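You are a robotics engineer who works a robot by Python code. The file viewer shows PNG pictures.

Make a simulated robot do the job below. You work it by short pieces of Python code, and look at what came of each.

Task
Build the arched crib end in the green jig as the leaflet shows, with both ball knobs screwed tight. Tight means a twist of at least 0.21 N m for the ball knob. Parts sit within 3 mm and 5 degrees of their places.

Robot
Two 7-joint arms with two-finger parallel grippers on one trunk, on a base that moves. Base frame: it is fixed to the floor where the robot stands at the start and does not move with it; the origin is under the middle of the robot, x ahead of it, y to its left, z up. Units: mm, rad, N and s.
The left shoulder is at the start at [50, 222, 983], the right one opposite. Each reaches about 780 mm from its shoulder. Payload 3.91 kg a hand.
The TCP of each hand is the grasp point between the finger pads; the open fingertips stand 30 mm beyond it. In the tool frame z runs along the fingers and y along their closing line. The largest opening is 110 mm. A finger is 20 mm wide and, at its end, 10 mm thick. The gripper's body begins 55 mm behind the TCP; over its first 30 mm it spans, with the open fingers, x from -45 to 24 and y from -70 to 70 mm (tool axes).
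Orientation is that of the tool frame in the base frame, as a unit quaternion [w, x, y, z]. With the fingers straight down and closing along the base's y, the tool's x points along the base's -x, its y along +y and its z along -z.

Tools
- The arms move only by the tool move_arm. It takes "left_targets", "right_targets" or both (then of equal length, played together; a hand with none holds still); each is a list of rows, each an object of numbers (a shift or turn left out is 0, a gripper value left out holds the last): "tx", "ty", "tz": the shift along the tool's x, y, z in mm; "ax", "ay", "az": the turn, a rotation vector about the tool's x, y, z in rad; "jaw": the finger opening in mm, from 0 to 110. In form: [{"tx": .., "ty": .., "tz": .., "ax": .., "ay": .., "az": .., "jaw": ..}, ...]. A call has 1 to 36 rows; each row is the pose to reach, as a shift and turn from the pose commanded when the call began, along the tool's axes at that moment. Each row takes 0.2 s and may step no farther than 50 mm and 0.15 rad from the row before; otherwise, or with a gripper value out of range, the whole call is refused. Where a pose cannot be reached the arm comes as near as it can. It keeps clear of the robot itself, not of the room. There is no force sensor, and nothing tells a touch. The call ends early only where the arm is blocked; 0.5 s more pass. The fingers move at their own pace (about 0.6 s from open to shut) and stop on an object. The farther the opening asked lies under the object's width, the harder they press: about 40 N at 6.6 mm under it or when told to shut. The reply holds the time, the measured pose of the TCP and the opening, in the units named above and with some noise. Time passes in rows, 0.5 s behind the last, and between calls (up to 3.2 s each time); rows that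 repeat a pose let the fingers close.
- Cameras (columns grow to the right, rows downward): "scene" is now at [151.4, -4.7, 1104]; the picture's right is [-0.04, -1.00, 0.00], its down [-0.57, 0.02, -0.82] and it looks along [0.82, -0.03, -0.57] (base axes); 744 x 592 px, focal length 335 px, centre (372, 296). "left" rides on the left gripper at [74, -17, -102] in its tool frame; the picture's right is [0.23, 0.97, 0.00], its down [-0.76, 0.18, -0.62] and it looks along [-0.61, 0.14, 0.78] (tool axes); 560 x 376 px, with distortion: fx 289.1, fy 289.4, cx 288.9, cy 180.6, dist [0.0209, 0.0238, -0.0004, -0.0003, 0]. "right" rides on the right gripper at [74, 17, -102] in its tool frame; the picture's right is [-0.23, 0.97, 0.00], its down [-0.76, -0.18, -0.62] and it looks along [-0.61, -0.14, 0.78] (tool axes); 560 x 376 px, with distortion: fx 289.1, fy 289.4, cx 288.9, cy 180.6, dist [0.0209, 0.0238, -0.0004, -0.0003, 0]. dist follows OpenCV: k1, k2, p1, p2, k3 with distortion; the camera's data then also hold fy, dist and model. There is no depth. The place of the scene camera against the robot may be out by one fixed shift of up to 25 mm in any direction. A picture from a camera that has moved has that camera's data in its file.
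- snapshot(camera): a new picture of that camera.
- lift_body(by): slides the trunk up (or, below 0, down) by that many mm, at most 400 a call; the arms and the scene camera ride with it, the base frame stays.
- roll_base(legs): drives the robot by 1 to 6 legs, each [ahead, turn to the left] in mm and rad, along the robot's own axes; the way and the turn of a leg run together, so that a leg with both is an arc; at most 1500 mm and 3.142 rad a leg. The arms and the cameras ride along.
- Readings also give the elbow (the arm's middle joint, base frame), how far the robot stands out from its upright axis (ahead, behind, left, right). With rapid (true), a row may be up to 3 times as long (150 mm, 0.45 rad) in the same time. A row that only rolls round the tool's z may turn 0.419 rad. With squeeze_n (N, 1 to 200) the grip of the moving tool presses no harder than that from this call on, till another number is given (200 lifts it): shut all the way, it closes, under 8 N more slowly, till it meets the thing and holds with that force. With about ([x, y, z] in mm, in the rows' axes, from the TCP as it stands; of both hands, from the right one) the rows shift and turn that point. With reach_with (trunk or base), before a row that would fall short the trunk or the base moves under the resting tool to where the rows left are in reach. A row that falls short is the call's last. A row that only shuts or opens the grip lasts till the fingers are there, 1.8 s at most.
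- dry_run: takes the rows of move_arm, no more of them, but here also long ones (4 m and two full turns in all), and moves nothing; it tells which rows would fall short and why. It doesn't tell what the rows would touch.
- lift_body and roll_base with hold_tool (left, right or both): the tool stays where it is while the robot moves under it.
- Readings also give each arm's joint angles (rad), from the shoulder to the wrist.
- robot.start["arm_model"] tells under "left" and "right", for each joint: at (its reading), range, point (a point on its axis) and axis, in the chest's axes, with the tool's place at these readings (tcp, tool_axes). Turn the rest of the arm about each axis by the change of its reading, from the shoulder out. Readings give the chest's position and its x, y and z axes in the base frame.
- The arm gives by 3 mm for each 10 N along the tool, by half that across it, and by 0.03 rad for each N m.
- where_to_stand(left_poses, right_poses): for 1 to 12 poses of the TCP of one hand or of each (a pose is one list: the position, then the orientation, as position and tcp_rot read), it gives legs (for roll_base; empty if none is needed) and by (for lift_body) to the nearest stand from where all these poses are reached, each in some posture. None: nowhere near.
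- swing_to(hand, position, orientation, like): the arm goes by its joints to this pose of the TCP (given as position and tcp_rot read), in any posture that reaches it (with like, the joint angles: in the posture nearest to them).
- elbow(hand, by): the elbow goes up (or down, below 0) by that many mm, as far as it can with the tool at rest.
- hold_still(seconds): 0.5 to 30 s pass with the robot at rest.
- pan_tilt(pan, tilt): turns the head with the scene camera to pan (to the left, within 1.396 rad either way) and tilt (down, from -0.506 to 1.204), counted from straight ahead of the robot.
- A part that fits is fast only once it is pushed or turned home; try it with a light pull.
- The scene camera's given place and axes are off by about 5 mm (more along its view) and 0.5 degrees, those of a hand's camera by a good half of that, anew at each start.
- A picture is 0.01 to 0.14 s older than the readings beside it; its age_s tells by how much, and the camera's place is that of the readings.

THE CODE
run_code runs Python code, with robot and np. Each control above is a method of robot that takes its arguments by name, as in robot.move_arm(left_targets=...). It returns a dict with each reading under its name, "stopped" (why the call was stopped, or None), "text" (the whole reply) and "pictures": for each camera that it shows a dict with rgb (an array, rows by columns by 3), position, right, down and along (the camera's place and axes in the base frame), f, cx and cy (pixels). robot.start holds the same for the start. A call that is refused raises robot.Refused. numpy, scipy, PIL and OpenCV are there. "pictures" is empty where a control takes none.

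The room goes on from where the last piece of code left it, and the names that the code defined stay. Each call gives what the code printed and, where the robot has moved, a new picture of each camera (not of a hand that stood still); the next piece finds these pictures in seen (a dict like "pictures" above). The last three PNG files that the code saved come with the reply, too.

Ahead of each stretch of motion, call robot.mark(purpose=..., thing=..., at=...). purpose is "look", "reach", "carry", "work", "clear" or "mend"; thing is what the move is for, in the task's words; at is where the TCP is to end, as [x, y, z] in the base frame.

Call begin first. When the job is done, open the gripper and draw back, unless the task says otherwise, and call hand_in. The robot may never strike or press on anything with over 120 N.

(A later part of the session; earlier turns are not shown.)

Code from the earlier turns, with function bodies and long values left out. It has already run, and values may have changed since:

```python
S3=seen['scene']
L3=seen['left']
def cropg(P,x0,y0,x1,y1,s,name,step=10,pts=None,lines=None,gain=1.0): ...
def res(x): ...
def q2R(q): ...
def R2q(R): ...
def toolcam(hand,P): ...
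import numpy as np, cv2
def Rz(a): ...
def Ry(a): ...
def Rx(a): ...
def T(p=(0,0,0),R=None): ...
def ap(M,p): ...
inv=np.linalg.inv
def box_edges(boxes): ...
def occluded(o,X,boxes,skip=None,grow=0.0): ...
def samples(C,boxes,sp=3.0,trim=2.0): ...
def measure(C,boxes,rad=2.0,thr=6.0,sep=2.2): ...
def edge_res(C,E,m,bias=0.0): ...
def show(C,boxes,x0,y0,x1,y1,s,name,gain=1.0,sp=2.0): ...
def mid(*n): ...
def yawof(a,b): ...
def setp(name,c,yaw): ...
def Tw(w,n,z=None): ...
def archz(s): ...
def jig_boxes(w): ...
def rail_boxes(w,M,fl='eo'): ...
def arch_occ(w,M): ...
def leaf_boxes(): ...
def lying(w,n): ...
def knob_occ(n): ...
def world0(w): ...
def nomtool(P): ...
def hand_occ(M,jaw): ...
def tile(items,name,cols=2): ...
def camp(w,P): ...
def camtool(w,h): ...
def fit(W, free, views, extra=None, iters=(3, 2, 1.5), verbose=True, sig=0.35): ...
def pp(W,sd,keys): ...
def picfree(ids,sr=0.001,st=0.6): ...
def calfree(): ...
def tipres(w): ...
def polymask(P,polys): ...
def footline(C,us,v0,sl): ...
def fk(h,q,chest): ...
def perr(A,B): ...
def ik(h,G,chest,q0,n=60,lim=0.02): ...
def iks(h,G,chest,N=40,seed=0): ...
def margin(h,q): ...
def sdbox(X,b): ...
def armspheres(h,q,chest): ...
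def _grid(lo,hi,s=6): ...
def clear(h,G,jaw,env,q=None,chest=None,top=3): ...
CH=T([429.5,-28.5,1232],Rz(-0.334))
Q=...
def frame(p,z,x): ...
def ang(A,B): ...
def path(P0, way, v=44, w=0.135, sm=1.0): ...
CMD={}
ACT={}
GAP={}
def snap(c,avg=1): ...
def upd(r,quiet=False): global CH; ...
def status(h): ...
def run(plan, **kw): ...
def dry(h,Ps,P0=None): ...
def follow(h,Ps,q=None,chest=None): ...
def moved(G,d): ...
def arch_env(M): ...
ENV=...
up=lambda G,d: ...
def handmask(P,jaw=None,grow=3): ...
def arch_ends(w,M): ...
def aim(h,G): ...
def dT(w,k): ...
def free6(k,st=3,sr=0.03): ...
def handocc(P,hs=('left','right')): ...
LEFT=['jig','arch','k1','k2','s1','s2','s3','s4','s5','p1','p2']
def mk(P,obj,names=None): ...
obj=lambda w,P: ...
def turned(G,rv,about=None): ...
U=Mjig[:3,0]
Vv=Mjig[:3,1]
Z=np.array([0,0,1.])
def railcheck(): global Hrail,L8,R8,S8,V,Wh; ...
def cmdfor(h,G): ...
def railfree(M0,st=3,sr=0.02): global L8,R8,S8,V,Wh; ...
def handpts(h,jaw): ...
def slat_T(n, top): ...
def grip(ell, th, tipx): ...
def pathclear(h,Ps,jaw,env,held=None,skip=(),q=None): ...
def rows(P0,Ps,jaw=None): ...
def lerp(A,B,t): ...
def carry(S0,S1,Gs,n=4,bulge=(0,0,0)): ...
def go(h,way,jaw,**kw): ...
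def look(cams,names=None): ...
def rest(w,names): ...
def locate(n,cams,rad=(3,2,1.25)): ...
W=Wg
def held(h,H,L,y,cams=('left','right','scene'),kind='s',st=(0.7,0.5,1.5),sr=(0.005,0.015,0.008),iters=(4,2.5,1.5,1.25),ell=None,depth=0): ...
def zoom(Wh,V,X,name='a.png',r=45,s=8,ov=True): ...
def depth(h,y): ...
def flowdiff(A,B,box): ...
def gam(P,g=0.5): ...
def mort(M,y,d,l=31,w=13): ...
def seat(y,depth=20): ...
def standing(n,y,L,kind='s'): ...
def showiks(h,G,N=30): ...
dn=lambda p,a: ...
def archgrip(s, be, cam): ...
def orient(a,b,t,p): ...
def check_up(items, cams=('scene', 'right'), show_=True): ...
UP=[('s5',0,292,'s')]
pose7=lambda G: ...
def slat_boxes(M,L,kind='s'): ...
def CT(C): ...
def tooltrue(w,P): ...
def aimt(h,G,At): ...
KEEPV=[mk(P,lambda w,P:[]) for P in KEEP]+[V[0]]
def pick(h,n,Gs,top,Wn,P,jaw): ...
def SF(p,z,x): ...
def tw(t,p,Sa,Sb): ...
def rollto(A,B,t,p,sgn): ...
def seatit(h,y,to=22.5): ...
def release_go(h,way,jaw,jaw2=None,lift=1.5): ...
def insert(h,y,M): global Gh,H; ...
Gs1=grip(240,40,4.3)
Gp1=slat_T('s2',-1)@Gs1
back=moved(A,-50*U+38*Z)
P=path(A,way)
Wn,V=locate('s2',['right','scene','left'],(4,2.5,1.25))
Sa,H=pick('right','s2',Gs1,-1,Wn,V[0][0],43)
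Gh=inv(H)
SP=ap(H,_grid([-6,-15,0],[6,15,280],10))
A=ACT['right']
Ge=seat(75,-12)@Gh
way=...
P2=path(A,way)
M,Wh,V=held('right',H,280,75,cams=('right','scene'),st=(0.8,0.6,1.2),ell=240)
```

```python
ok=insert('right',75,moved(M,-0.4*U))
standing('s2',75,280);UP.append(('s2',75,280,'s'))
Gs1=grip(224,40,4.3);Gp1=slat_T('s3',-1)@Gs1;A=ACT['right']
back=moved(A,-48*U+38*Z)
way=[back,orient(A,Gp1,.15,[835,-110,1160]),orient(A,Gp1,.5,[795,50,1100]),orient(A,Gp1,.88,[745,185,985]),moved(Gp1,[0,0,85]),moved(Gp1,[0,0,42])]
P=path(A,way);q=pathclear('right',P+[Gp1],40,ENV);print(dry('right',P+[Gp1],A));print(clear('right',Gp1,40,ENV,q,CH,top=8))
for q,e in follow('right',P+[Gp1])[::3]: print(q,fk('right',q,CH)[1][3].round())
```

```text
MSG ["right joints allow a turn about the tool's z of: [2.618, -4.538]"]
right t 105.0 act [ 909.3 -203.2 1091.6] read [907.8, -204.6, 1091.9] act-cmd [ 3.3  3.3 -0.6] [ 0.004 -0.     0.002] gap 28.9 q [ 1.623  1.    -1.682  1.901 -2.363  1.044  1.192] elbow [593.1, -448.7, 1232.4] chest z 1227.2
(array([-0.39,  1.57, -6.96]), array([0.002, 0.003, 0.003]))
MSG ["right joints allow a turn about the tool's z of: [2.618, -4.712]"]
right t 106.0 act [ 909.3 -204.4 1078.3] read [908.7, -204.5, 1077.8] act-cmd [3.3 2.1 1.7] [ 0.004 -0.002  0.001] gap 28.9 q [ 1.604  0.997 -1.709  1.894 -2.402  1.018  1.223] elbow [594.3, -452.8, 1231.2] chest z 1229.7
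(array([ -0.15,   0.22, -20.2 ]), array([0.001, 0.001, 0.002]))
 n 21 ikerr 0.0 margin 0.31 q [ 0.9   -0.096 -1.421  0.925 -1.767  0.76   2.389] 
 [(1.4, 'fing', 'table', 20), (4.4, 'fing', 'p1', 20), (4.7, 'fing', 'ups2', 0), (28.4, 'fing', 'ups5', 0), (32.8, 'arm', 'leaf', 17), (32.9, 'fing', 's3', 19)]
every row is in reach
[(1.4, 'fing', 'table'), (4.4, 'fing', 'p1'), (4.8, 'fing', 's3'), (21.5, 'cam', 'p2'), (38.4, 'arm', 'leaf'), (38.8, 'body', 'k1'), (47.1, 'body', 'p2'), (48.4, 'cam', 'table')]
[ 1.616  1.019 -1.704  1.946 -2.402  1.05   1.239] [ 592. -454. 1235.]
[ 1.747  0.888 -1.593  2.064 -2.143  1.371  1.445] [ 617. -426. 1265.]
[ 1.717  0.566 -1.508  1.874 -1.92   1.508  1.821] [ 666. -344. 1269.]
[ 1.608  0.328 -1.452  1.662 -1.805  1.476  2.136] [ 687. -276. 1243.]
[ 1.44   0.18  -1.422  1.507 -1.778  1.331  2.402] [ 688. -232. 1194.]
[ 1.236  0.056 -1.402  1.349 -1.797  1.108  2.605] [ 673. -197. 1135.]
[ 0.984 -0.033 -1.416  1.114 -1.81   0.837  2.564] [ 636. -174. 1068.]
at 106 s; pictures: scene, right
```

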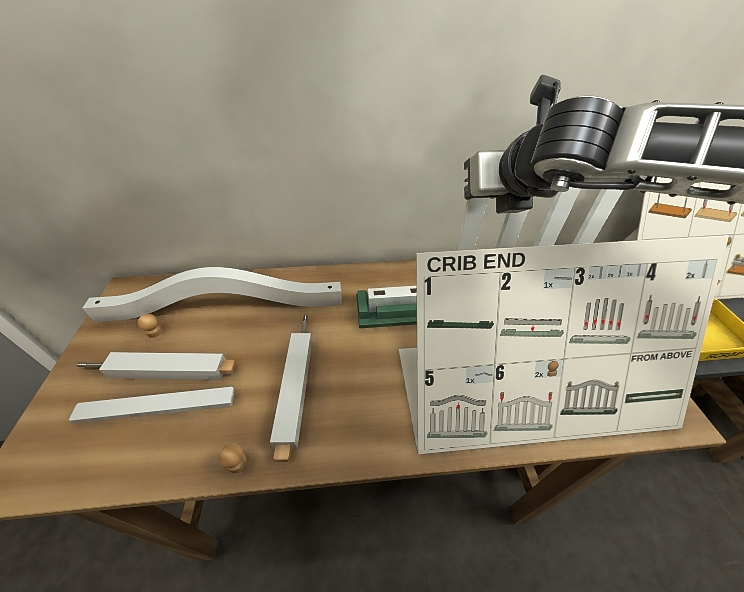

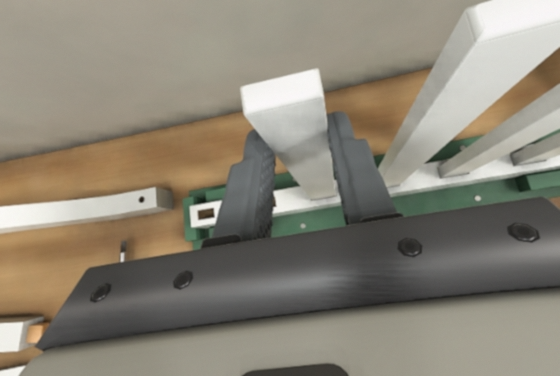

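```python
Gs1=grip(228,40,4.3);Gp1=slat_T('s3',-1)@Gs1
way[-2:]=[moved(Gp1,[0,0,85]),moved(Gp1,[0,0,42])]
robot.mark(purpose="reach",thing="second short slat",at=Gp1[:3,3].round().tolist())
release_go('right',way,46,40,lift=1.5)
Wn,V=locate('s3',['right','scene','left'],(4,2.5,1.25));print(clear('right',ACT['right'],40,ENV,Q['right'],CH,6),clear('right',Gp1,40,ENV,top=4))
KEEPV.append(V[0])
show(camp(Wn,V[0][0]),V[0][1](Wn),60,0,520,280,3,'a.png')
```

```text
MSG ["right joints allow a turn about the tool's z of: [0.524, -5.411]"]
right t 110.8 act [727.3 208.3 861.4] read [726.2, 206.9, 863.0] act-cmd [ 1.5  1.4 -3.7] [-0.002 -0.003  0.002] gap 39.7 q [ 0.97  -0.023 -1.433  1.103 -1.789  0.812  2.524] elbow [627.9, -175.6, 1060.7] chest z 1225.4
Rn146 174 mad 0.23; Sn147 205 mad 0.12; Ln148 165 mad 0.14; 
moved by [0.1594, 0.4307, 0.0013]
Rn146_0=-0.0002(0.0006)  Rn146_1=0.0000(0.0006)  Rn146_2=-0.0005(0.0007)  Rn146_3=0.5(0.2)  Rn146_4=-0.1(0.3)  Rn146_5=1.3(0.2)  b_Rn146=0.0(0.1)
[(17.0, 'fing', 'p1'), (27.4, 'fing', 's3'), (34.1, 'arm', 'leaf'), (38.0, 'fing', 'table'), (53.9, 'fing', 'k1'), (58.1, 'body', 'k1')] [(1.4, 'fing', 'table'), (4.6, 'fing', 'p1'), (4.8, 'fing', 's3'), (21.5, 'cam', 'p2')]
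at 111 s; pictures: scene, right, a.png
```

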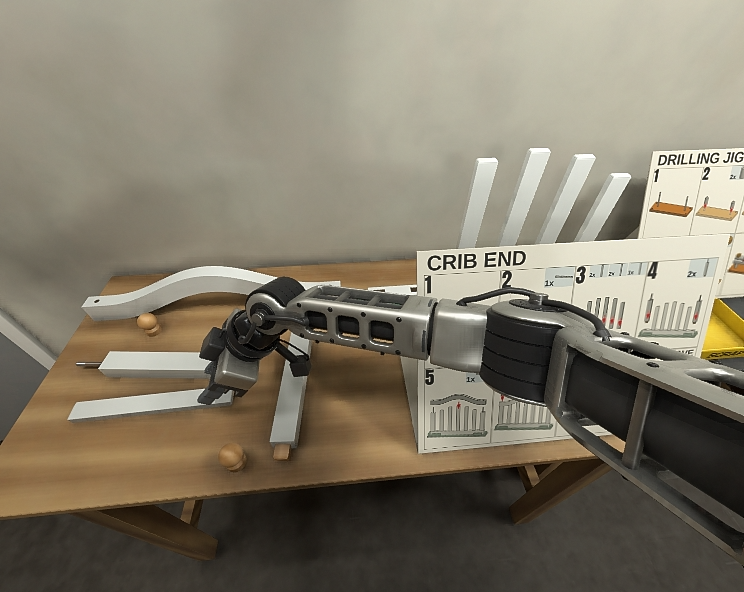

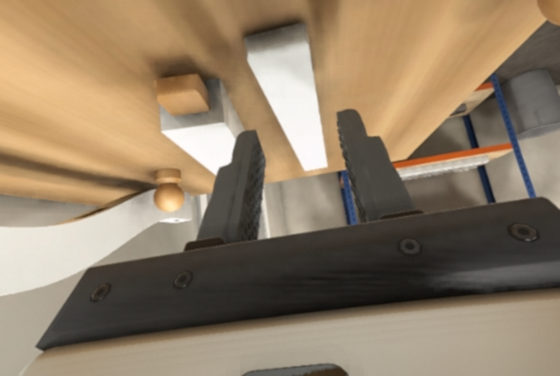

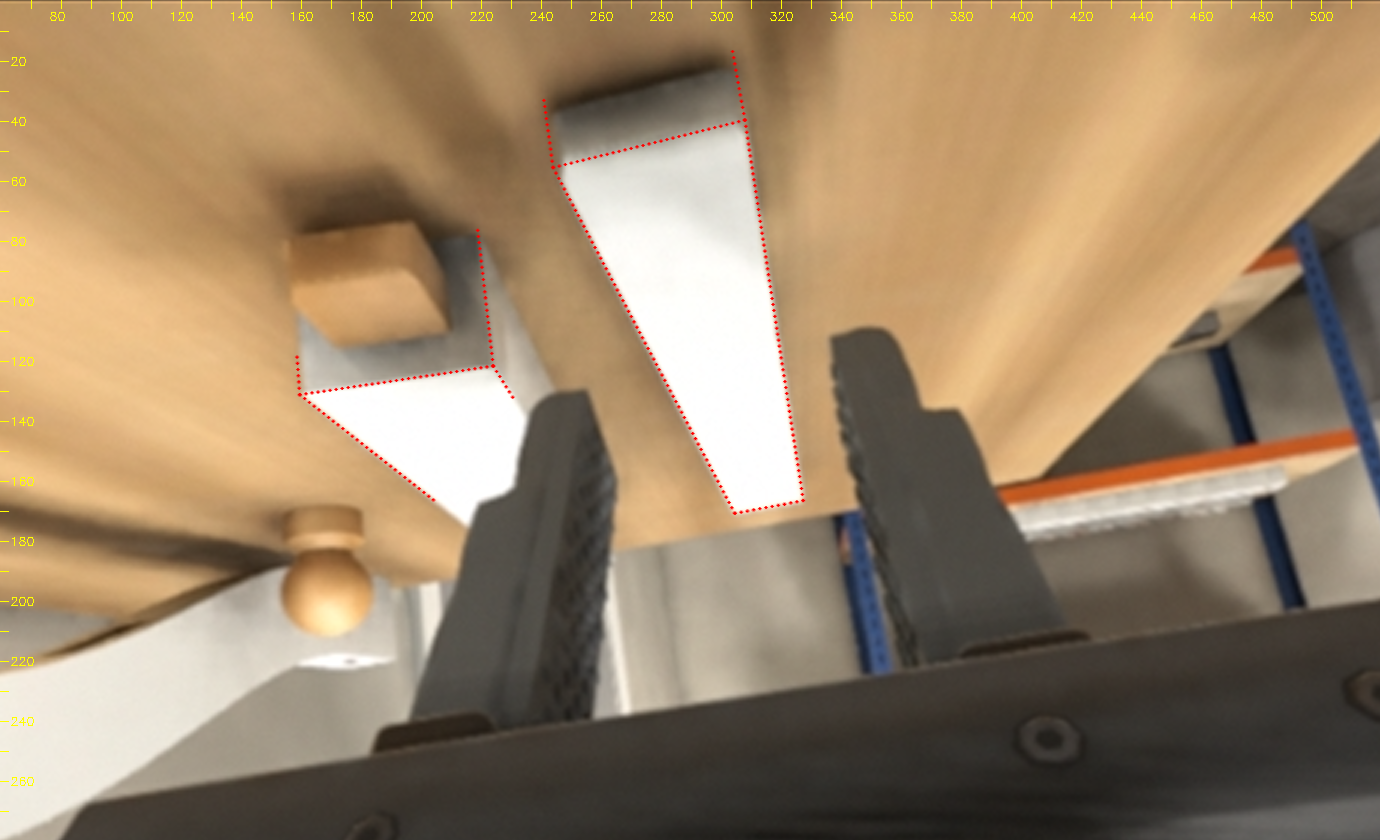

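```python
Rten=V[0][0];Wten=Wn
Sa,H=pick('right','s3',Gs1,-1,Wn,V[0][0],40);Gh=inv(H)
LEFT.remove('s3');del ENV['s3']
SP=ap(H,_grid([-6,-15,0],[6,15,248],10))
A=ACT['right'];Ge=seat(150,-12)@Gh
way=[moved(A,[-3,4,80]),orient(A,Ge,.25,[765,185,995]),orient(A,Ge,.62,[840,100,1075]),orient(A,Ge,1,[885,-60,1128]),(moved(Ge,14*Z),28),(Ge,14)]
P2=path(A,way);pathclear('right',P2[1:],30,ENV,SP,skip=('table',));print(dry('right',P2,A))
```

```text
MSG ["right joints allow a turn about the tool's z of: [0.698, -5.411]"]
right t 112.2 act [728.9 211.1 826.3] read [728.1, 209.2, 827.3] act-cmd [ 1.5  2.9 -0.8] [ 0.002 -0.004 -0.002] gap 39.7 q [ 0.913 -0.073 -1.431  0.962 -1.759  0.763  2.403] elbow [618.2, -162.8, 1048.6] chest z 1225.4
err [-0.017  1.529  2.874  0.92  -0.435 -1.01 ]
NOT CLOSED
 n 22 ikerr 0.0 margin 0.37 q [ 1.78   0.775 -1.846  1.894 -2.34   1.126  1.414] 
 [(12.1, 'held', 'rail', 21), (23.9, 'fing', 'p1', 0), (28.3, 'held', 'p1', 0), (30.7, 'fing', 'ups2', 20), (32.6, 'arm', 'leaf', 1), (33.8, 'held', 'jig', 21)]
every row is in reach
at 112 s; pictures: scene, right
```

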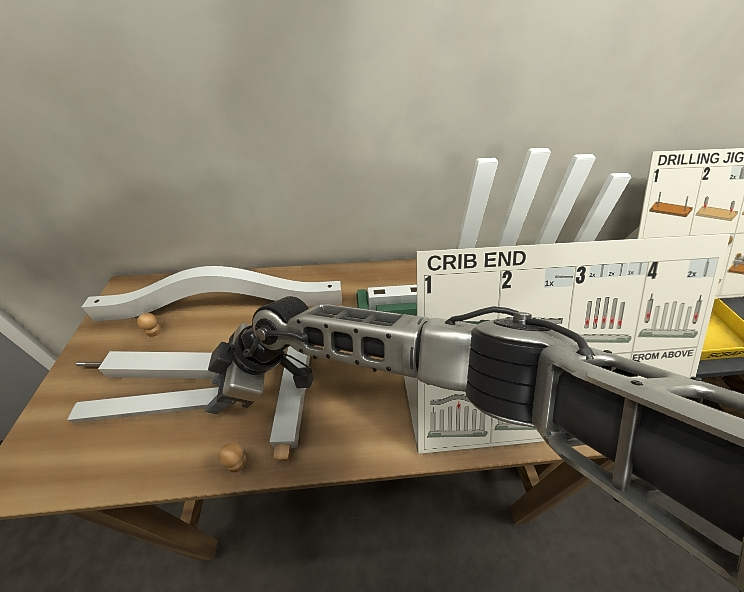

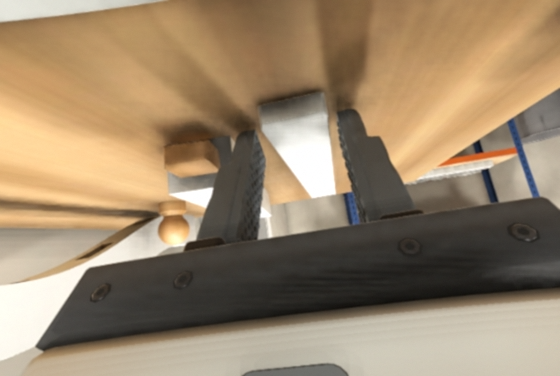

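```python
Rund=snap('right');cropg(gam(Rund,0.6),0,200,180,300,8,'a.png')
off=tooltrue(Wn,Rten)@inv(Rten['tool'])
C=moved(CMD['right'],-2.0*Z);run({'right':([C,C,C],[39,39,0])})
if GAP['right']>30: run({'right':([C],0)})
H=inv(off@ACT['right'])@Sa;g=ap(inv(H),[0,0,22]);H=H@T([0,g[1],0]);Gh=inv(H);print(perr(Sa@Gs1,off@ACT['right']))
A=ACT['right'];Ge=seat(150,-12)@Gh
way=[moved(A,[-3,4,80]),orient(A,Ge,.25,[765,185,995]),orient(A,Ge,.62,[840,100,1075]),orient(A,Ge,1,[885,-60,1128]),(moved(Ge,14*Z),28),(Ge,14)]
assert 27<GAP['right']<30
robot.mark(purpose="carry",thing="second short slat",at=(seat(150)@Gh)[:3,3].round().tolist())
go('right',way,0)
M,Wh,V=held('right',H,248,150,cams=('right','scene'),st=(0.8,0.6,1.2),ell=228)
zoom(Wh,V[:1],M[:3,3],'b.png')
```

```text
MSG ["right joints allow a turn about the tool's z of: [0.698, -5.411]"]
right t 113.2 act [730.4 210.4 823.8] read [727.9, 209.3, 824.9] act-cmd [ 3.   2.3 -1.3] [-0.001 -0.005 -0.002] gap 28.5 q [ 0.909 -0.075 -1.431  0.955 -1.758  0.759  2.398] elbow [618.0, -162.2, 1048.2] chest z 1225.4
[ 1.502  0.854  0.406  0.256 -0.803 -1.197]
MSG ["right joints allow a turn about the tool's z of: [2.269, -4.887]"]
right t 118.3 act [ 901.6 -129.4 1101. ] read [901.3, -130.4, 1100.3] act-cmd [1.7 2.9 0.6] [ 0.002 -0.005 -0.001] gap 28.5 q [ 1.785  0.771 -1.854  1.885 -2.34   1.121  1.412] elbow [632.8, -400.9, 1269.0] chest z 1225.8
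Rn156 143 mad 0.17; Sn157 297 mad 0.17; 
hx=-0.4(0.4)  hy=0.0(0.5)  hz=-0.6(1.0)  hrx=-0.0037(0.0028)  hry=-0.0016(0.0025)  hrz=0.0008(0.0074)
lower end in mortise frame [-0.3  -0.56 13.42] tilt [-0.005 -0.006 -0.005]
at 118 s; pictures: scene, right, a.png, b.png
```

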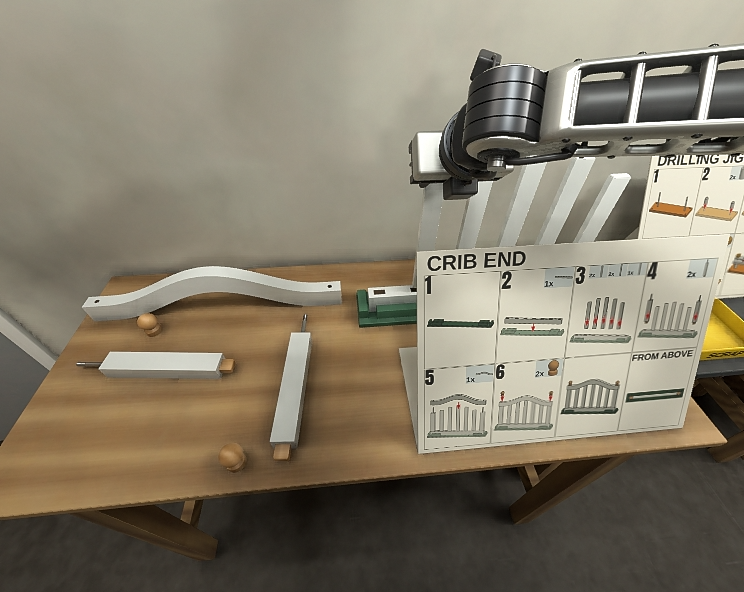

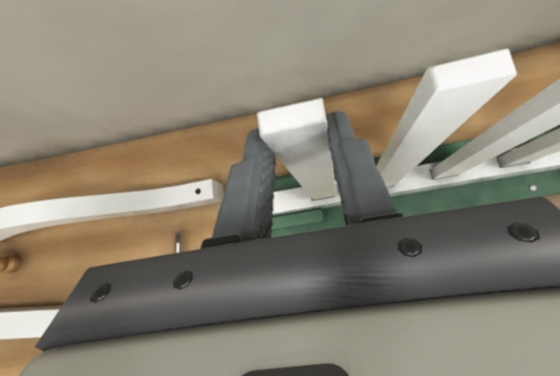

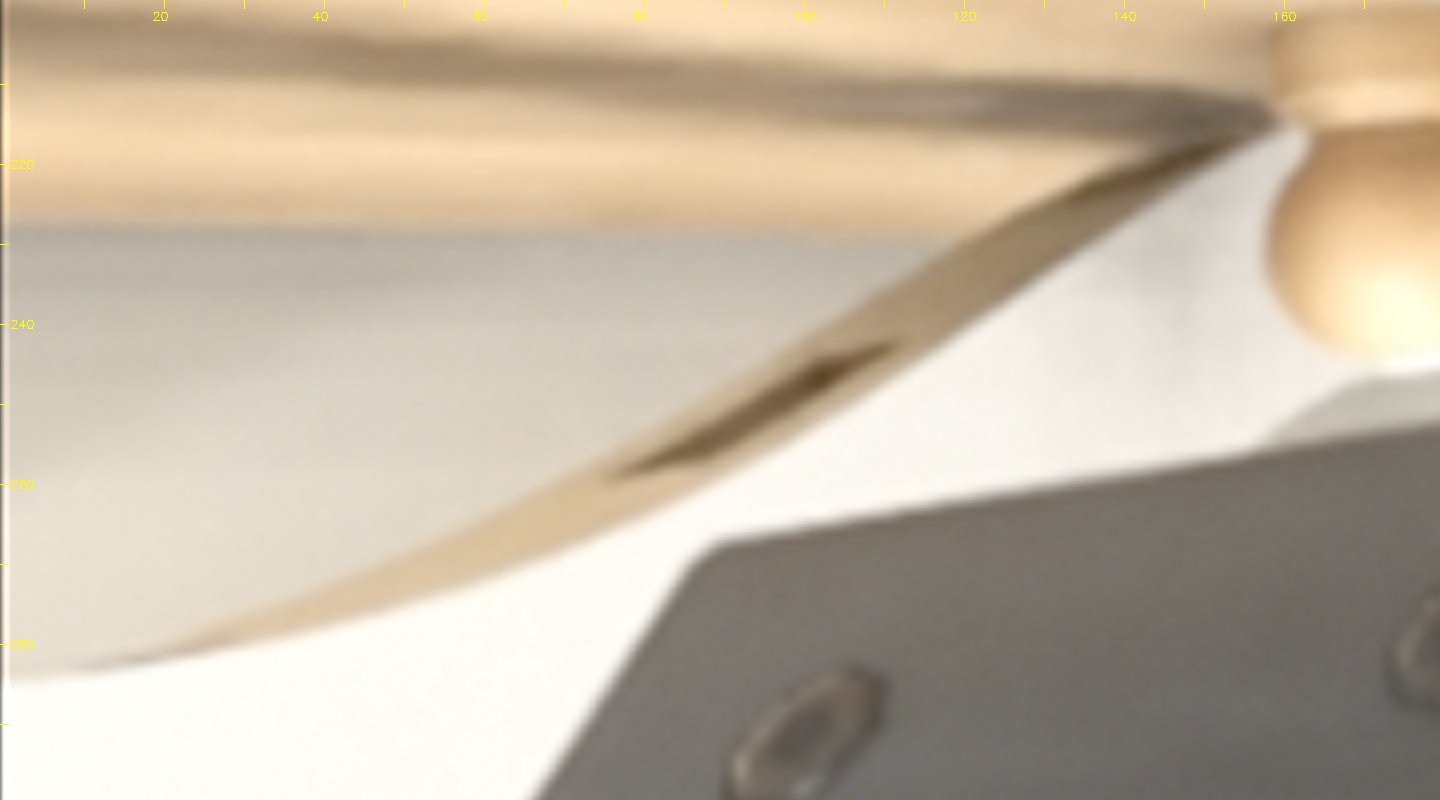

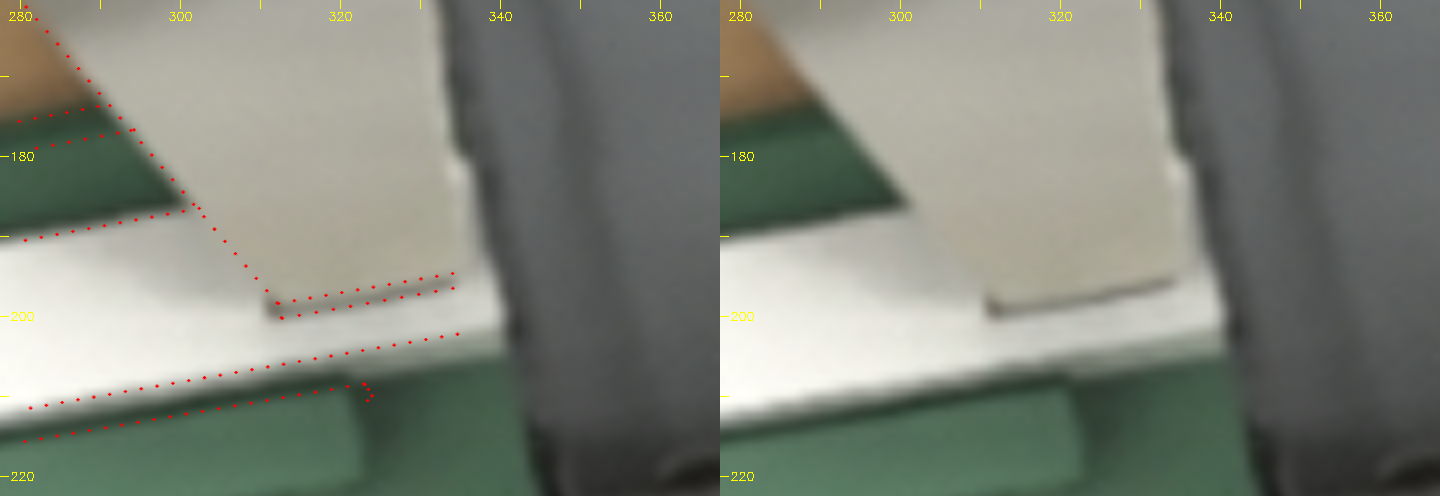

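```python
ok=insert('right',150,moved(M,-1.0*U-0.9*Vv))
P=look(['right'])[0];cropg(P,270,160,370,230,8,'a.png')
```

```text
MSG ["right joints allow a turn about the tool's z of: [2.269, -4.887]"]
right t 119.8 act [ 905.7 -129.2 1079.9] read [903.9, -130.9, 1079.7] act-cmd [ 3.2  2.7 -0.2] [ 0.003 -0.006  0.002] gap 28.5 q [ 1.738  0.77  -1.861  1.868 -2.382  1.086  1.428] elbow [633.6, -395.5, 1259.2] chest z 1225.8
(array([ 1.74,  0.02, -7.85]), array([ 0.001, -0.001,  0.002]))
MSG ["right joints allow a turn about the tool's z of: [2.269, -4.887]"]
right t 120.8 act [ 904.1 -129.  1068.6] read [903.5, -131.0, 1066.9] act-cmd [1.6 2.9 3.2] [ 0.003 -0.008  0.002] gap 28.5 q [ 1.707  0.766 -1.866  1.862 -2.423  1.079  1.449] elbow [636.9, -398.1, 1253.5] chest z 1226.7
(array([  0.58,   0.45, -19.04]), array([ 0.001, -0.003,  0.003]))
at 121 s; pictures: scene, right, a.png
```

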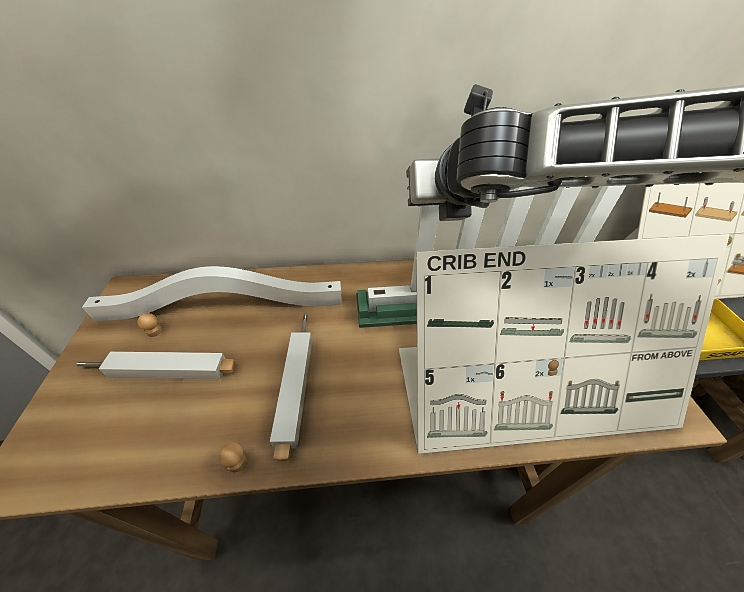

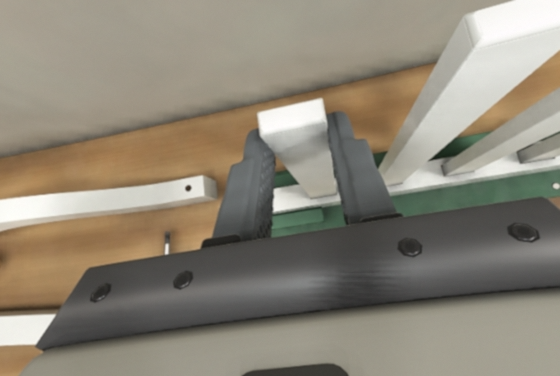

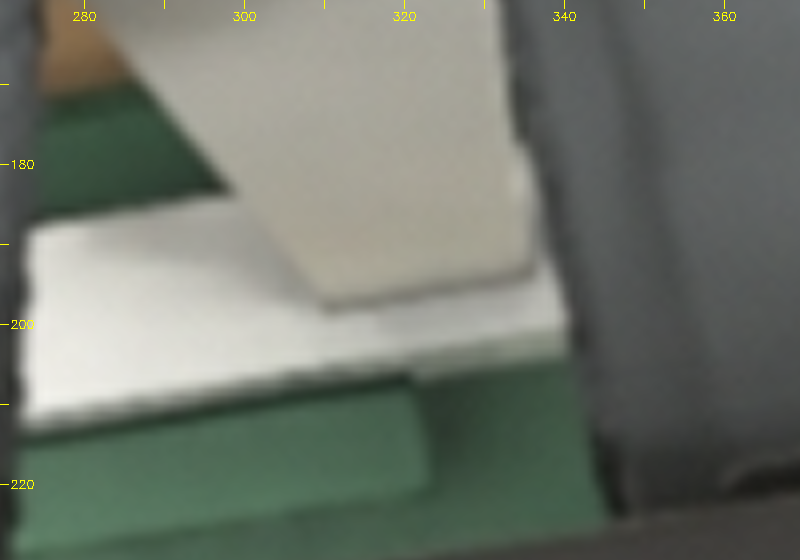

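```python
standing('s3',150,248);UP.append(('s3',150,248,'s'))
for n in('p1','p2'): ENV[n]=lying(W,n)
hd=0.116;fw=np.array([np.cos(hd),np.sin(hd),0]);CH0=CH.copy();CH2=moved(CH,120*fw)
P2a=slat_T('p2',1)
GL=frame([-10-7+0*9,0,62],[1,0,0],[0,0,1]);GL[0,3]=10.5-30   # left grip: square to the post, tips 3.5 above the table
GR=grip(178,45,15)
Sh=frame([850,30,935],Ry(np.radians(22))@Z,Ry(np.radians(22))@np.array([1.,0,0]))
Gpl=P2a@GL;print(Gpl[:3,3],Gpl[:3,2],Gpl[:3,0])
HL=Sh@GL;HR=Sh@GR;print(HL[:3,3],HR[:3,3],HR[:3,2])
A=ACT['right'];AL=ACT['left']
stand_r=moved(HR@T([0,0,-70]),-120*fw+[0,-30,30])
wayR=[moved(A,-48*U+40*Z),stand_r];PR=path(A,wayR);qR=pathclear('right',PR,56,ENV);print(dry('right',PR,A))
Gl1=moved(Gpl,-120*fw+[15,25,150])
wayL=[orient(AL,Gl1,.55,[600,400,1020]),Gl1];PL=path(AL,wayL);qL=pathclear('left',PL,56,ENV);print(dry('left',PL,AL))
CH=CH2
P3=path(moved(Gl1,120*fw),[moved(Gpl,[0,0,60]),Gpl]);qL=pathclear('left',P3,56,ENV,q=qL)
PP=ap(inv(GL),np.vstack([_grid([-14,-18,-20],[14,18,200],8),[[0,0,257]]]))
P4=path(Gpl,[moved(Gpl,[0,0,60]),HL]);qL=pathclear('left',P4[2:],36,ENV,PP,skip=('p2',),q=qL);print(fk('left',qL,CH)[1][[3,5]])
qR=pathclear('right',path(moved(stand_r,120*fw),[HR@T([0,0,-50]),HR]),56,ENV,q=qR);print(fk('right',qR,CH)[1][[3,5]])
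from scipy.spatial import cKDTree
def armdist(GLt,ql,GRt,qr,jl=40,jr=56):
    a=ap(GLt,np.vstack(list(handpts('left',jl).values())));b=ap(GRt,np.vstack(list(handpts('right',jr).values())))
    Xa,ra=armspheres('left',ql,CH);Xb,rb=armspheres('right',qr,CH)
    a=np.vstack([a,Xa]);ra=np.r_[np.zeros(len(a)-len(ra)),ra];b=np.vstack([b,Xb]);rb=np.r_[np.zeros(len(b)-len(rb)),rb]
    return (np.linalg.norm(a[:,None]-b[None],axis=2)-ra[:,None]-rb[None]).min()
print('hands apart',armdist(HL,qL,HR,qR))
CH=CH0
ct=camp(Wten,Rten);Mp=slat_T('p1',1)
def boxlines(M,lo,hi):
    E=box_edges([(M,lo,hi,'e')]);return list(zip(E[0],E[1]))
cropg(ct,140,55,240,140,10,'a.png',lines=boxlines(Mp,[-6,-11,-20],[6,11,0]))
cropg(camp(W,S3),255,395,300,445,14,'b.png',lines=boxlines(P2a,[-6,-11,-20],[6,11,0]))
cropg(camp(W,L3),310,35,345,75,18,'c.png',lines=boxlines(P2a,[0,-3,200],[0.01,3,257]))
```

```text
[705.923 100.689 827.422] [ 0.  0. -1.] [ 1.    -0.011  0.   ]
[855.146  30.    999.79 ] [ 910.029   30.    1118.284] [ 0.391  0.    -0.921]
 n 8 ikerr 0.0 margin 0.37 q [ 2.027  0.395 -1.559  1.768 -1.522  1.638  1.481] 
 [(11.9, 'fing', 'ups3', 0), (21.2, 'fing', 'ups2', 0), (68.6, 'fing', 'leaf', 3)]
every row is in reach
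 n 19 ikerr 0.0 margin 0.2 q [ 1.695  0.586 -1.932  2.266 -1.679  1.281  1.55 ] 
 [(104.4, 'fing', 'k1', 18), (129.8, 'fing', 'p2', 18), (169.5, 'fing', 'table', 13), (226.7, 'fing', 'p1', 9), (270.9, 'body', 'table', 6)]
every row is in reach
 n 6 ikerr 0.0 margin 0.25 q [ 1.356  0.397 -2.142  2.02  -2.082  1.101  1.68 ] 
 [(3.5, 'fing', 'table', 5), (10.1, 'fing', 'p2', 4), (66.2, 'fing', 'k1', 2)]
 n 11 ikerr 0.0 margin 0.02 q [ 1.679  0.012 -2.247  2.08  -2.842  1.659  2.318] 
 [(36.9, 'held', 'k1', 0), (53.0, 'held', 'arch', 0), (56.7, 'held', 'table', 0), (61.3, 'body', 'leaf', 10), (65.4, 'fing', 'table', 0), (72.2, 'arm', 'leaf', 10)]
[[ 756.85   245.58  1246.398]
 [ 678.974   29.996 1070.949]]
 n 5 ikerr 0.0 margin 0.38 q [ 1.862  0.303 -1.691  1.713 -1.702  1.48   1.532] 
 [(106.7, 'fing', 'ups3', 4), (116.7, 'cam', 'wall', 4)]
[[ 796.126 -255.589 1307.531]
 [ 835.875   30.032 1293.216]]
hands apart 57.54397683265973
at 121 s; pictures: scene, a.png, b.png, c.png
```

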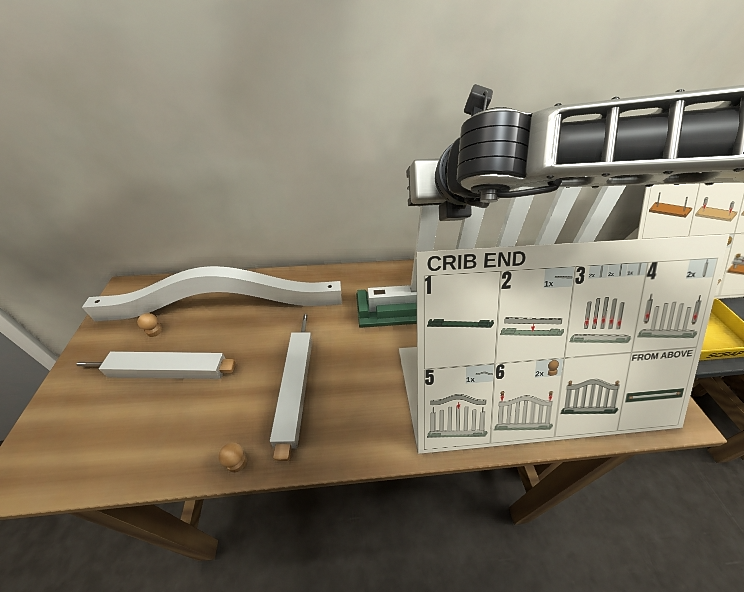

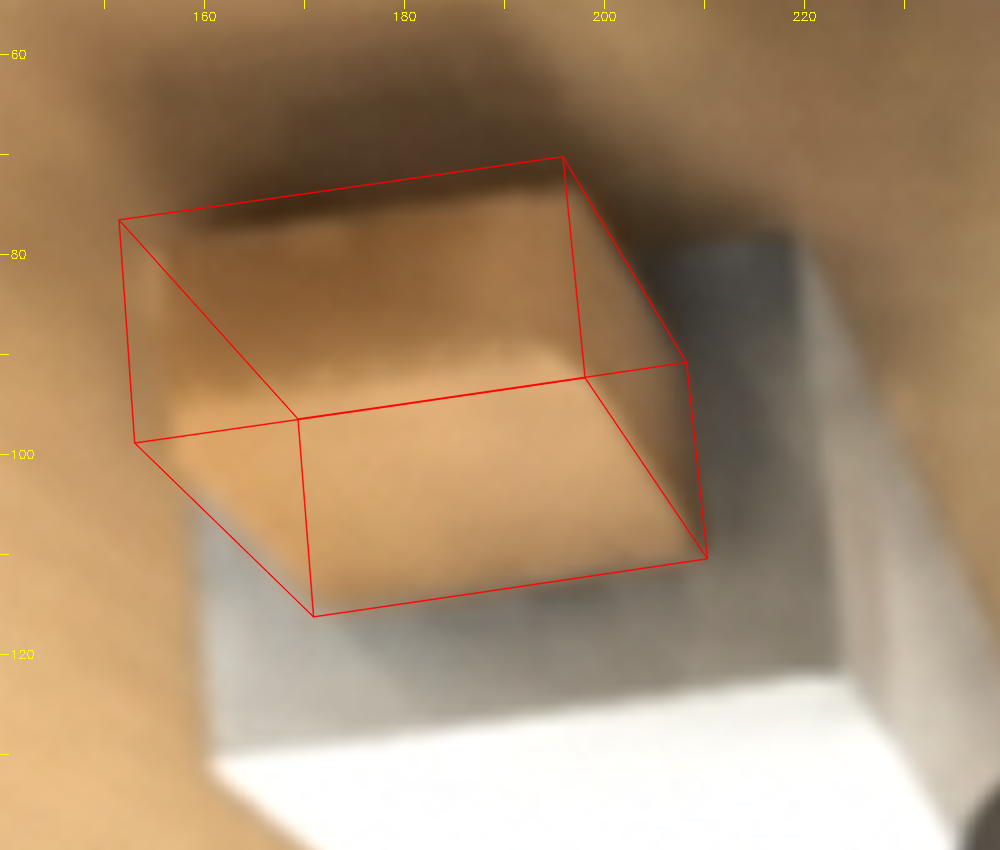

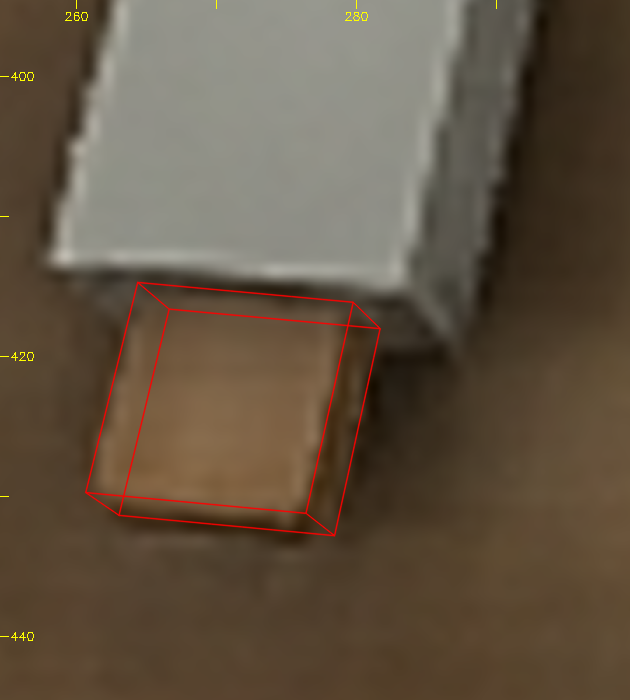

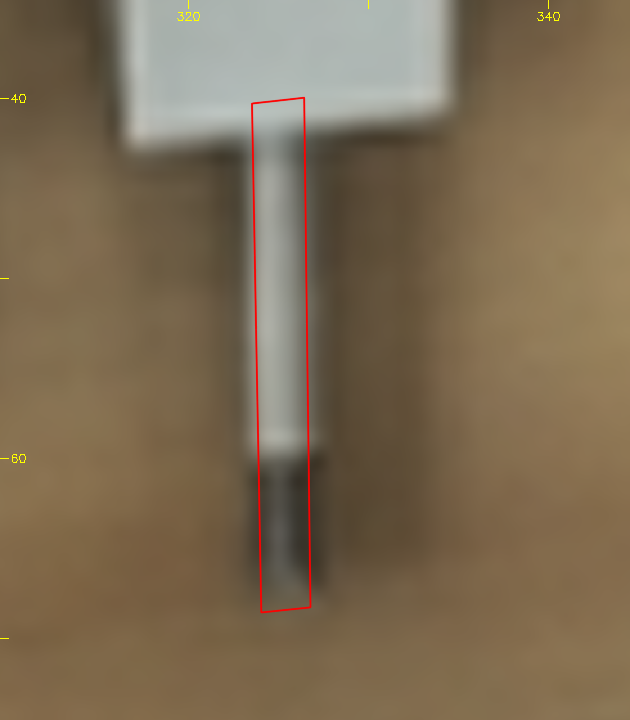

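```python
tl=np.radians(32);Sh=frame([830,55,935],Ry(tl)@Z,Ry(tl)@np.array([1.,0,0]));HL=Sh@GL;HR=Sh@GR
stand_r=moved(HR@T([0,0,-90]),-120*fw+[0,-70,20])
wayR=[moved(A,-48*U+40*Z),stand_r];print(stand_r[:3,3]);pathclear('right',path(A,wayR),56,ENV)
C=moved(CMD['right'],2.5*Z);PR=[C,C]+path(C,[aim('right',w) for w in wayR]);JR=[46]*6+[58]*(len(PR)-6)
PL=path(CMD['left'],[aim('left',w) for w in wayL])
robot.mark(purpose="reach",thing="first post",at=Gpl[:3,3].round().tolist())
if run({'right':(PR,JR),'left':(PL,56)}):
    Wh,V=check_up(UP,('scene','right'),False)
    r=upd(robot.roll_base(legs=[[120,0]]));print(r['robot x, y, heading'])
    for h in('left','right'): CMD[h]=ACT[h].copy();status(h)
```

```text
[ 781.505  -28.889 1212.769]
 n 9 ikerr 0.0 margin 0.34 q [ 2.011  0.404 -1.577  1.6   -1.38   1.667  1.314] 
 [(11.9, 'fing', 'ups3', 0), (20.9, 'fing', 'ups2', 0), (67.8, 'fing', 'leaf', 3)]
MSG ["left joints allow a turn about the tool's z of: [4.538, -1.396]", "right joints allow a turn about the tool's z of: [1.745, -4.189]"]
right t 125.1 act [ 781.7  -30.2 1208.8] read [781.6, -31.1, 1208.3] act-cmd [ 1.7  1.6 -0.8] [ 0.001 -0.004  0.003] gap 57.6 q [ 2.007  0.408 -1.583  1.597 -1.379  1.665  1.3  ] elbow [652.5, -300.8, 1342.8] chest z 1226.3
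left t 125.1 act [603.5 111.5 977.5] read [602.2, 110.8, 975.6] act-cmd [ 1.7 -0.7  1.2] [ 0.001 -0.003  0.002] gap 55.8 q [ 1.702  0.574 -1.936  2.255 -1.674  1.274  1.553] elbow [579.6, 385.6, 1250.8] chest z 1226.3
Sn165 540 mad 0.20; Rn166 151 mad 0.12; 
s5 foot [-0.  -0.1 -0.1] top [ 2.3 -1.8 -0.2] yaw 0.001 sd z 1.3 rx 0.0067 ry 0.0105
s4 foot [-0.  -0.  -0.3] top [ 2.2 -2.  -0.3] yaw 0.001 sd z 1.3 rx 0.0094 ry 0.0100
s1 foot [0.  0.  0.3] top [ 3.1 -2.   0.3] yaw 0.001 sd z 1.3 rx 0.0080 ry 0.0102
s2 foot [-0.  -0.  -0.1] top [ 2.5 -1.4 -0.1] yaw 0.001 sd z 1.4 rx 0.0052 ry 0.0106
s3 foot [-0.  -0.  -0.1] top [-1.1 -2.  -0.1] yaw 0.000 sd z 1.6 rx 0.0050 ry 0.0130
[434.4, -3.9, 0.116]
left t 126.6 act [723.2 124.7 977. ] read [723.3, 123.7, 976.7] act-cmd [0. 0. 0.] [0. 0. 0.] gap 55.8 q [ 1.702  0.574 -1.936  2.255 -1.674  1.276  1.553] elbow [699.1, 398.5, 1251.6] chest z 1224.0
right t 126.6 act [ 902.3  -16.1 1207.4] read [902.5, -17.3, 1208.9] act-cmd [0. 0. 0.] [0. 0. 0.] gap 57.6 q [ 2.007  0.408 -1.581  1.597 -1.379  1.665  1.3  ] elbow [774.3, -288.6, 1344.9] chest z 1224.0
at 127 s; pictures: scene, right, left
```

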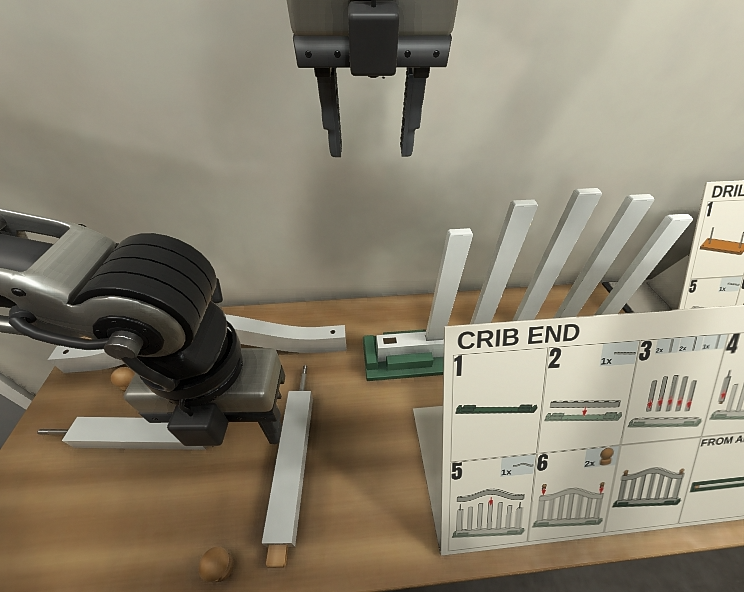

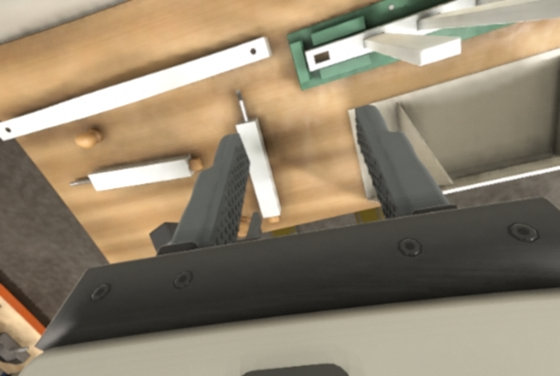

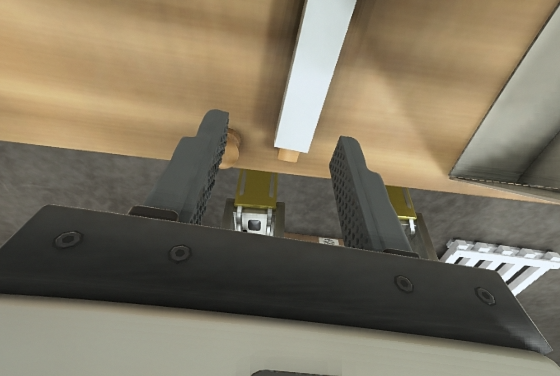

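```python
Wn,V=locate('p2',['left','scene','right'],(4,2.5,1.25));KEEPV+=V
for P,_ in V: print(P['id'],np.array([Wn[k] for k in picfree([P['id']])]))
A=ACT['left'];Gpl=slat_T('p2',1)@GL
P3=path(A,[moved(Gpl,[0,0,60]),Gpl]);P4=path(Gpl,[moved(Gpl,[0,0,55]),HL]);print(dry('left',P3+P4,A))
qL=pathclear('left',P3+P4,56,ENV,skip=('p2',));qR=pathclear('right',path(ACT['right'],[HR@T([0,0,-50]),HR]),58,ENV);print(armdist(HL,qL,HR,qR))
print(min(sdbox(ap(ACT['right'],np.vstack(list(handpts('right',58).values()))),(P@inv(GL),[-14,-18,-20],[14,18,257])).min() for P in P4))
print(dry('right',path(ACT['right'],[HR@T([0,0,-50]),HR]),ACT['right']))
```

```text
Ln169 107 mad 0.10; Sn170 273 mad 0.17; Rn171 284 mad 0.28; 
moved by [-0.1093, -0.1246, 0.0009]
Ln169_0=0.0007(0.0007)  Ln169_1=0.0000(0.0006)  Ln169_2=0.0001(0.0007)  Ln169_3=0.6(0.3)  Ln169_4=0.0(0.2)  Ln169_5=-0.3(0.4)  b_Ln169=0.0(0.1)
Ln169 [ 0.001  0.     0.     0.648  0.021 -0.333  0.034]
Sn170 [ 0.     0.    -0.     0.005 -0.171  0.336  0.144]
Rn171 [ 0.    -0.    -0.     0.424 -0.084  0.276  0.07 ]
every row is in reach
 n 17 ikerr 0.0 margin 0.09 q [ 1.637  0.215 -2.113  2.17  -2.771  1.565  2.128] 
 [(3.5, 'fing', 'table', 5), (45.3, 'body', 'k1', 5), (54.4, 'fing', 'k1', 4), (86.3, 'body', 'leaf', 16), (97.2, 'arm', 'leaf', 16), (110.0, 'fing', 'leaf', 13)]
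 n 6 ikerr 0.0 margin 0.36 q [ 1.831  0.191 -1.697  1.456 -1.531  1.481  1.374] 
 [(77.7, 'cam', 'wall', 5), (118.1, 'fing', 'ups3', 0)]
57.5439768326597
43.22819984543729
every row is in reach
at 127 s; pictures: scene
```

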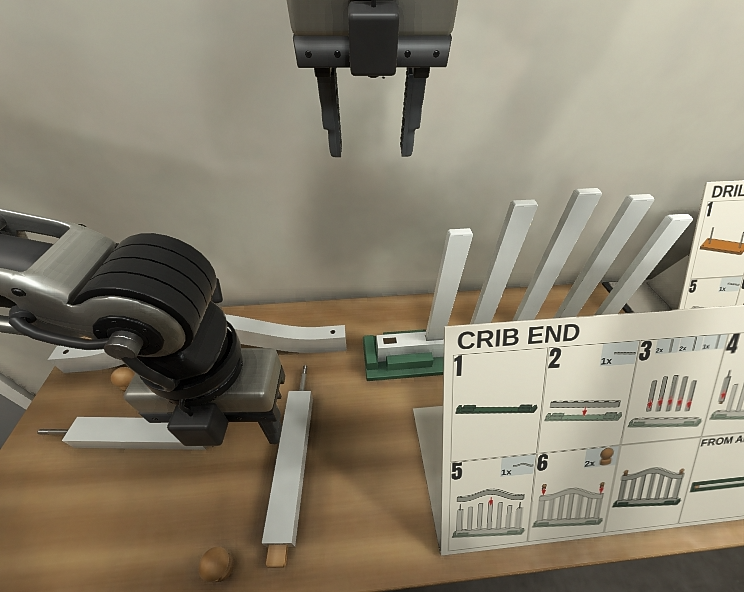

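```python
for c in 'xya': W['p2'+c]=Wn['p2'+c]
P2a=slat_T('p2',1);Gpl=P2a@GL;At=tooltrue(Wn,V[0][0]);off=At@inv(ACT['left'])
Ps=path(CMD['left'],[aimt('left',moved(Gpl,[0,0,55]),At),(aimt('left',Gpl,At),20)],v=35)
ok=run({'left':(Ps,56)});e=perr(Gpl,off@ACT['left']);print(e)
assert ok and np.abs(e[:3]).max()<3.5
run({'left':([CMD['left']],0)})
HLp=inv(off@ACT['left'])@P2a;g=ap(inv(HLp),[0,0,18]);HLp=HLp@T([0,g[1],0])
LEFT.remove('p2');del ENV['p2']
assert 33<GAP['left']<37
robot.mark(purpose="carry",thing="first post",at=HL[:3,3].round().tolist())
A=ACT['left'];PL=path(CMD['left'],[aim('left',moved(A,[0,0,55])),aim('left',Sh@inv(HLp))])
PR=path(CMD['right'],[aim('right',HR@T([0,0,-75]))],v=15);PR=[CMD['right']]*max(0,len(PL)-len(PR))+PR
run({'left':(PL,0),'right':(PR,58)})
Ps=look(['right','scene','left']);A=ACT['left'].copy();gg=T([0,0,62]);f=lambda w:A@HLp@gg@dT(w,'h')@inv(gg)
F=free6('h',(1.5,1,1.5),(0.006,0.015,0.006));F.update(picfree([P['id'] for P in Ps],0.0012,0.8))
V=[mk(P,lambda w,P:slat_boxes(f(w),200,'p')) for P in Ps];Wh,sd=fit(W,F,V,iters=(4,2.5,1.25));pp(Wh,sd,list(F)[:6])
Mp=f(Wh);show(camp(Wh,Ps[0]),V[0][1](Wh),100,0,500,280,3,'a.png')
```

```text
MSG ["left joints allow a turn about the tool's z of: [4.887, -2.269]"]
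left t 128.6 act [705.  101.1 828.5] read [705.5, 98.6, 827.6] act-cmd [-0.1  0.6  0.6] [ 0.003 -0.003 -0.001] gap 55.8 q [ 1.346  0.394 -2.131  2.018 -2.086  1.115  1.684] elbow [719.7, 352.2, 1154.8] chest z 1226.8
[-0.     0.651  0.629  0.925 -0.795 -0.421]
MSG ["left joints allow a turn about the tool's z of: [4.887, -2.269]"]
left t 129.5 act [705.  101.1 828.4] read [705.5, 98.5, 827.5] act-cmd [-0.1  0.6  0.6] [ 0.003 -0.004 -0.002] gap 35.3 q [ 1.346  0.394 -2.131  2.018 -2.087  1.115  1.686] elbow [719.7, 352.2, 1154.8] chest z 1226.8
MSG ["left joints allow a turn about the tool's z of: [2.269, -1.047]", "right joints allow a turn about the tool's z of: [1.571, -4.363]"]
left t 132.5 act [844.1  55.  998.2] read [846.0, 52.3, 996.6] act-cmd [-1.8  0.7  0.6] [-0.001  0.002 -0.002] gap 35.3 q [ 1.607  0.211 -2.108  2.161 -2.789  1.576  2.122] elbow [748.8, 302.0, 1229.2] chest z 1228.0
right t 132.5 act [ 906.6   55.5 1178.3] read [903.4, 54.4, 1179.4] act-cmd [2.6 0.4 0.4] [-0.003  0.004  0.004] gap 57.6 q [ 1.944  0.192 -1.613  1.452 -1.426  1.602  1.363] elbow [786.5, -222.5, 1335.3] chest z 1228.0
Rn178 294 mad 0.28; Sn179 198 mad 0.25; Ln180 216 mad 0.25; 
hx=2.0(0.3)  hy=-1.0(0.3)  hz=-0.8(0.4)  hrx=0.0008(0.0013)  hry=0.0034(0.0021)  hrz=0.0050(0.0045)
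at 133 s; pictures: scene, right, left, a.png
```

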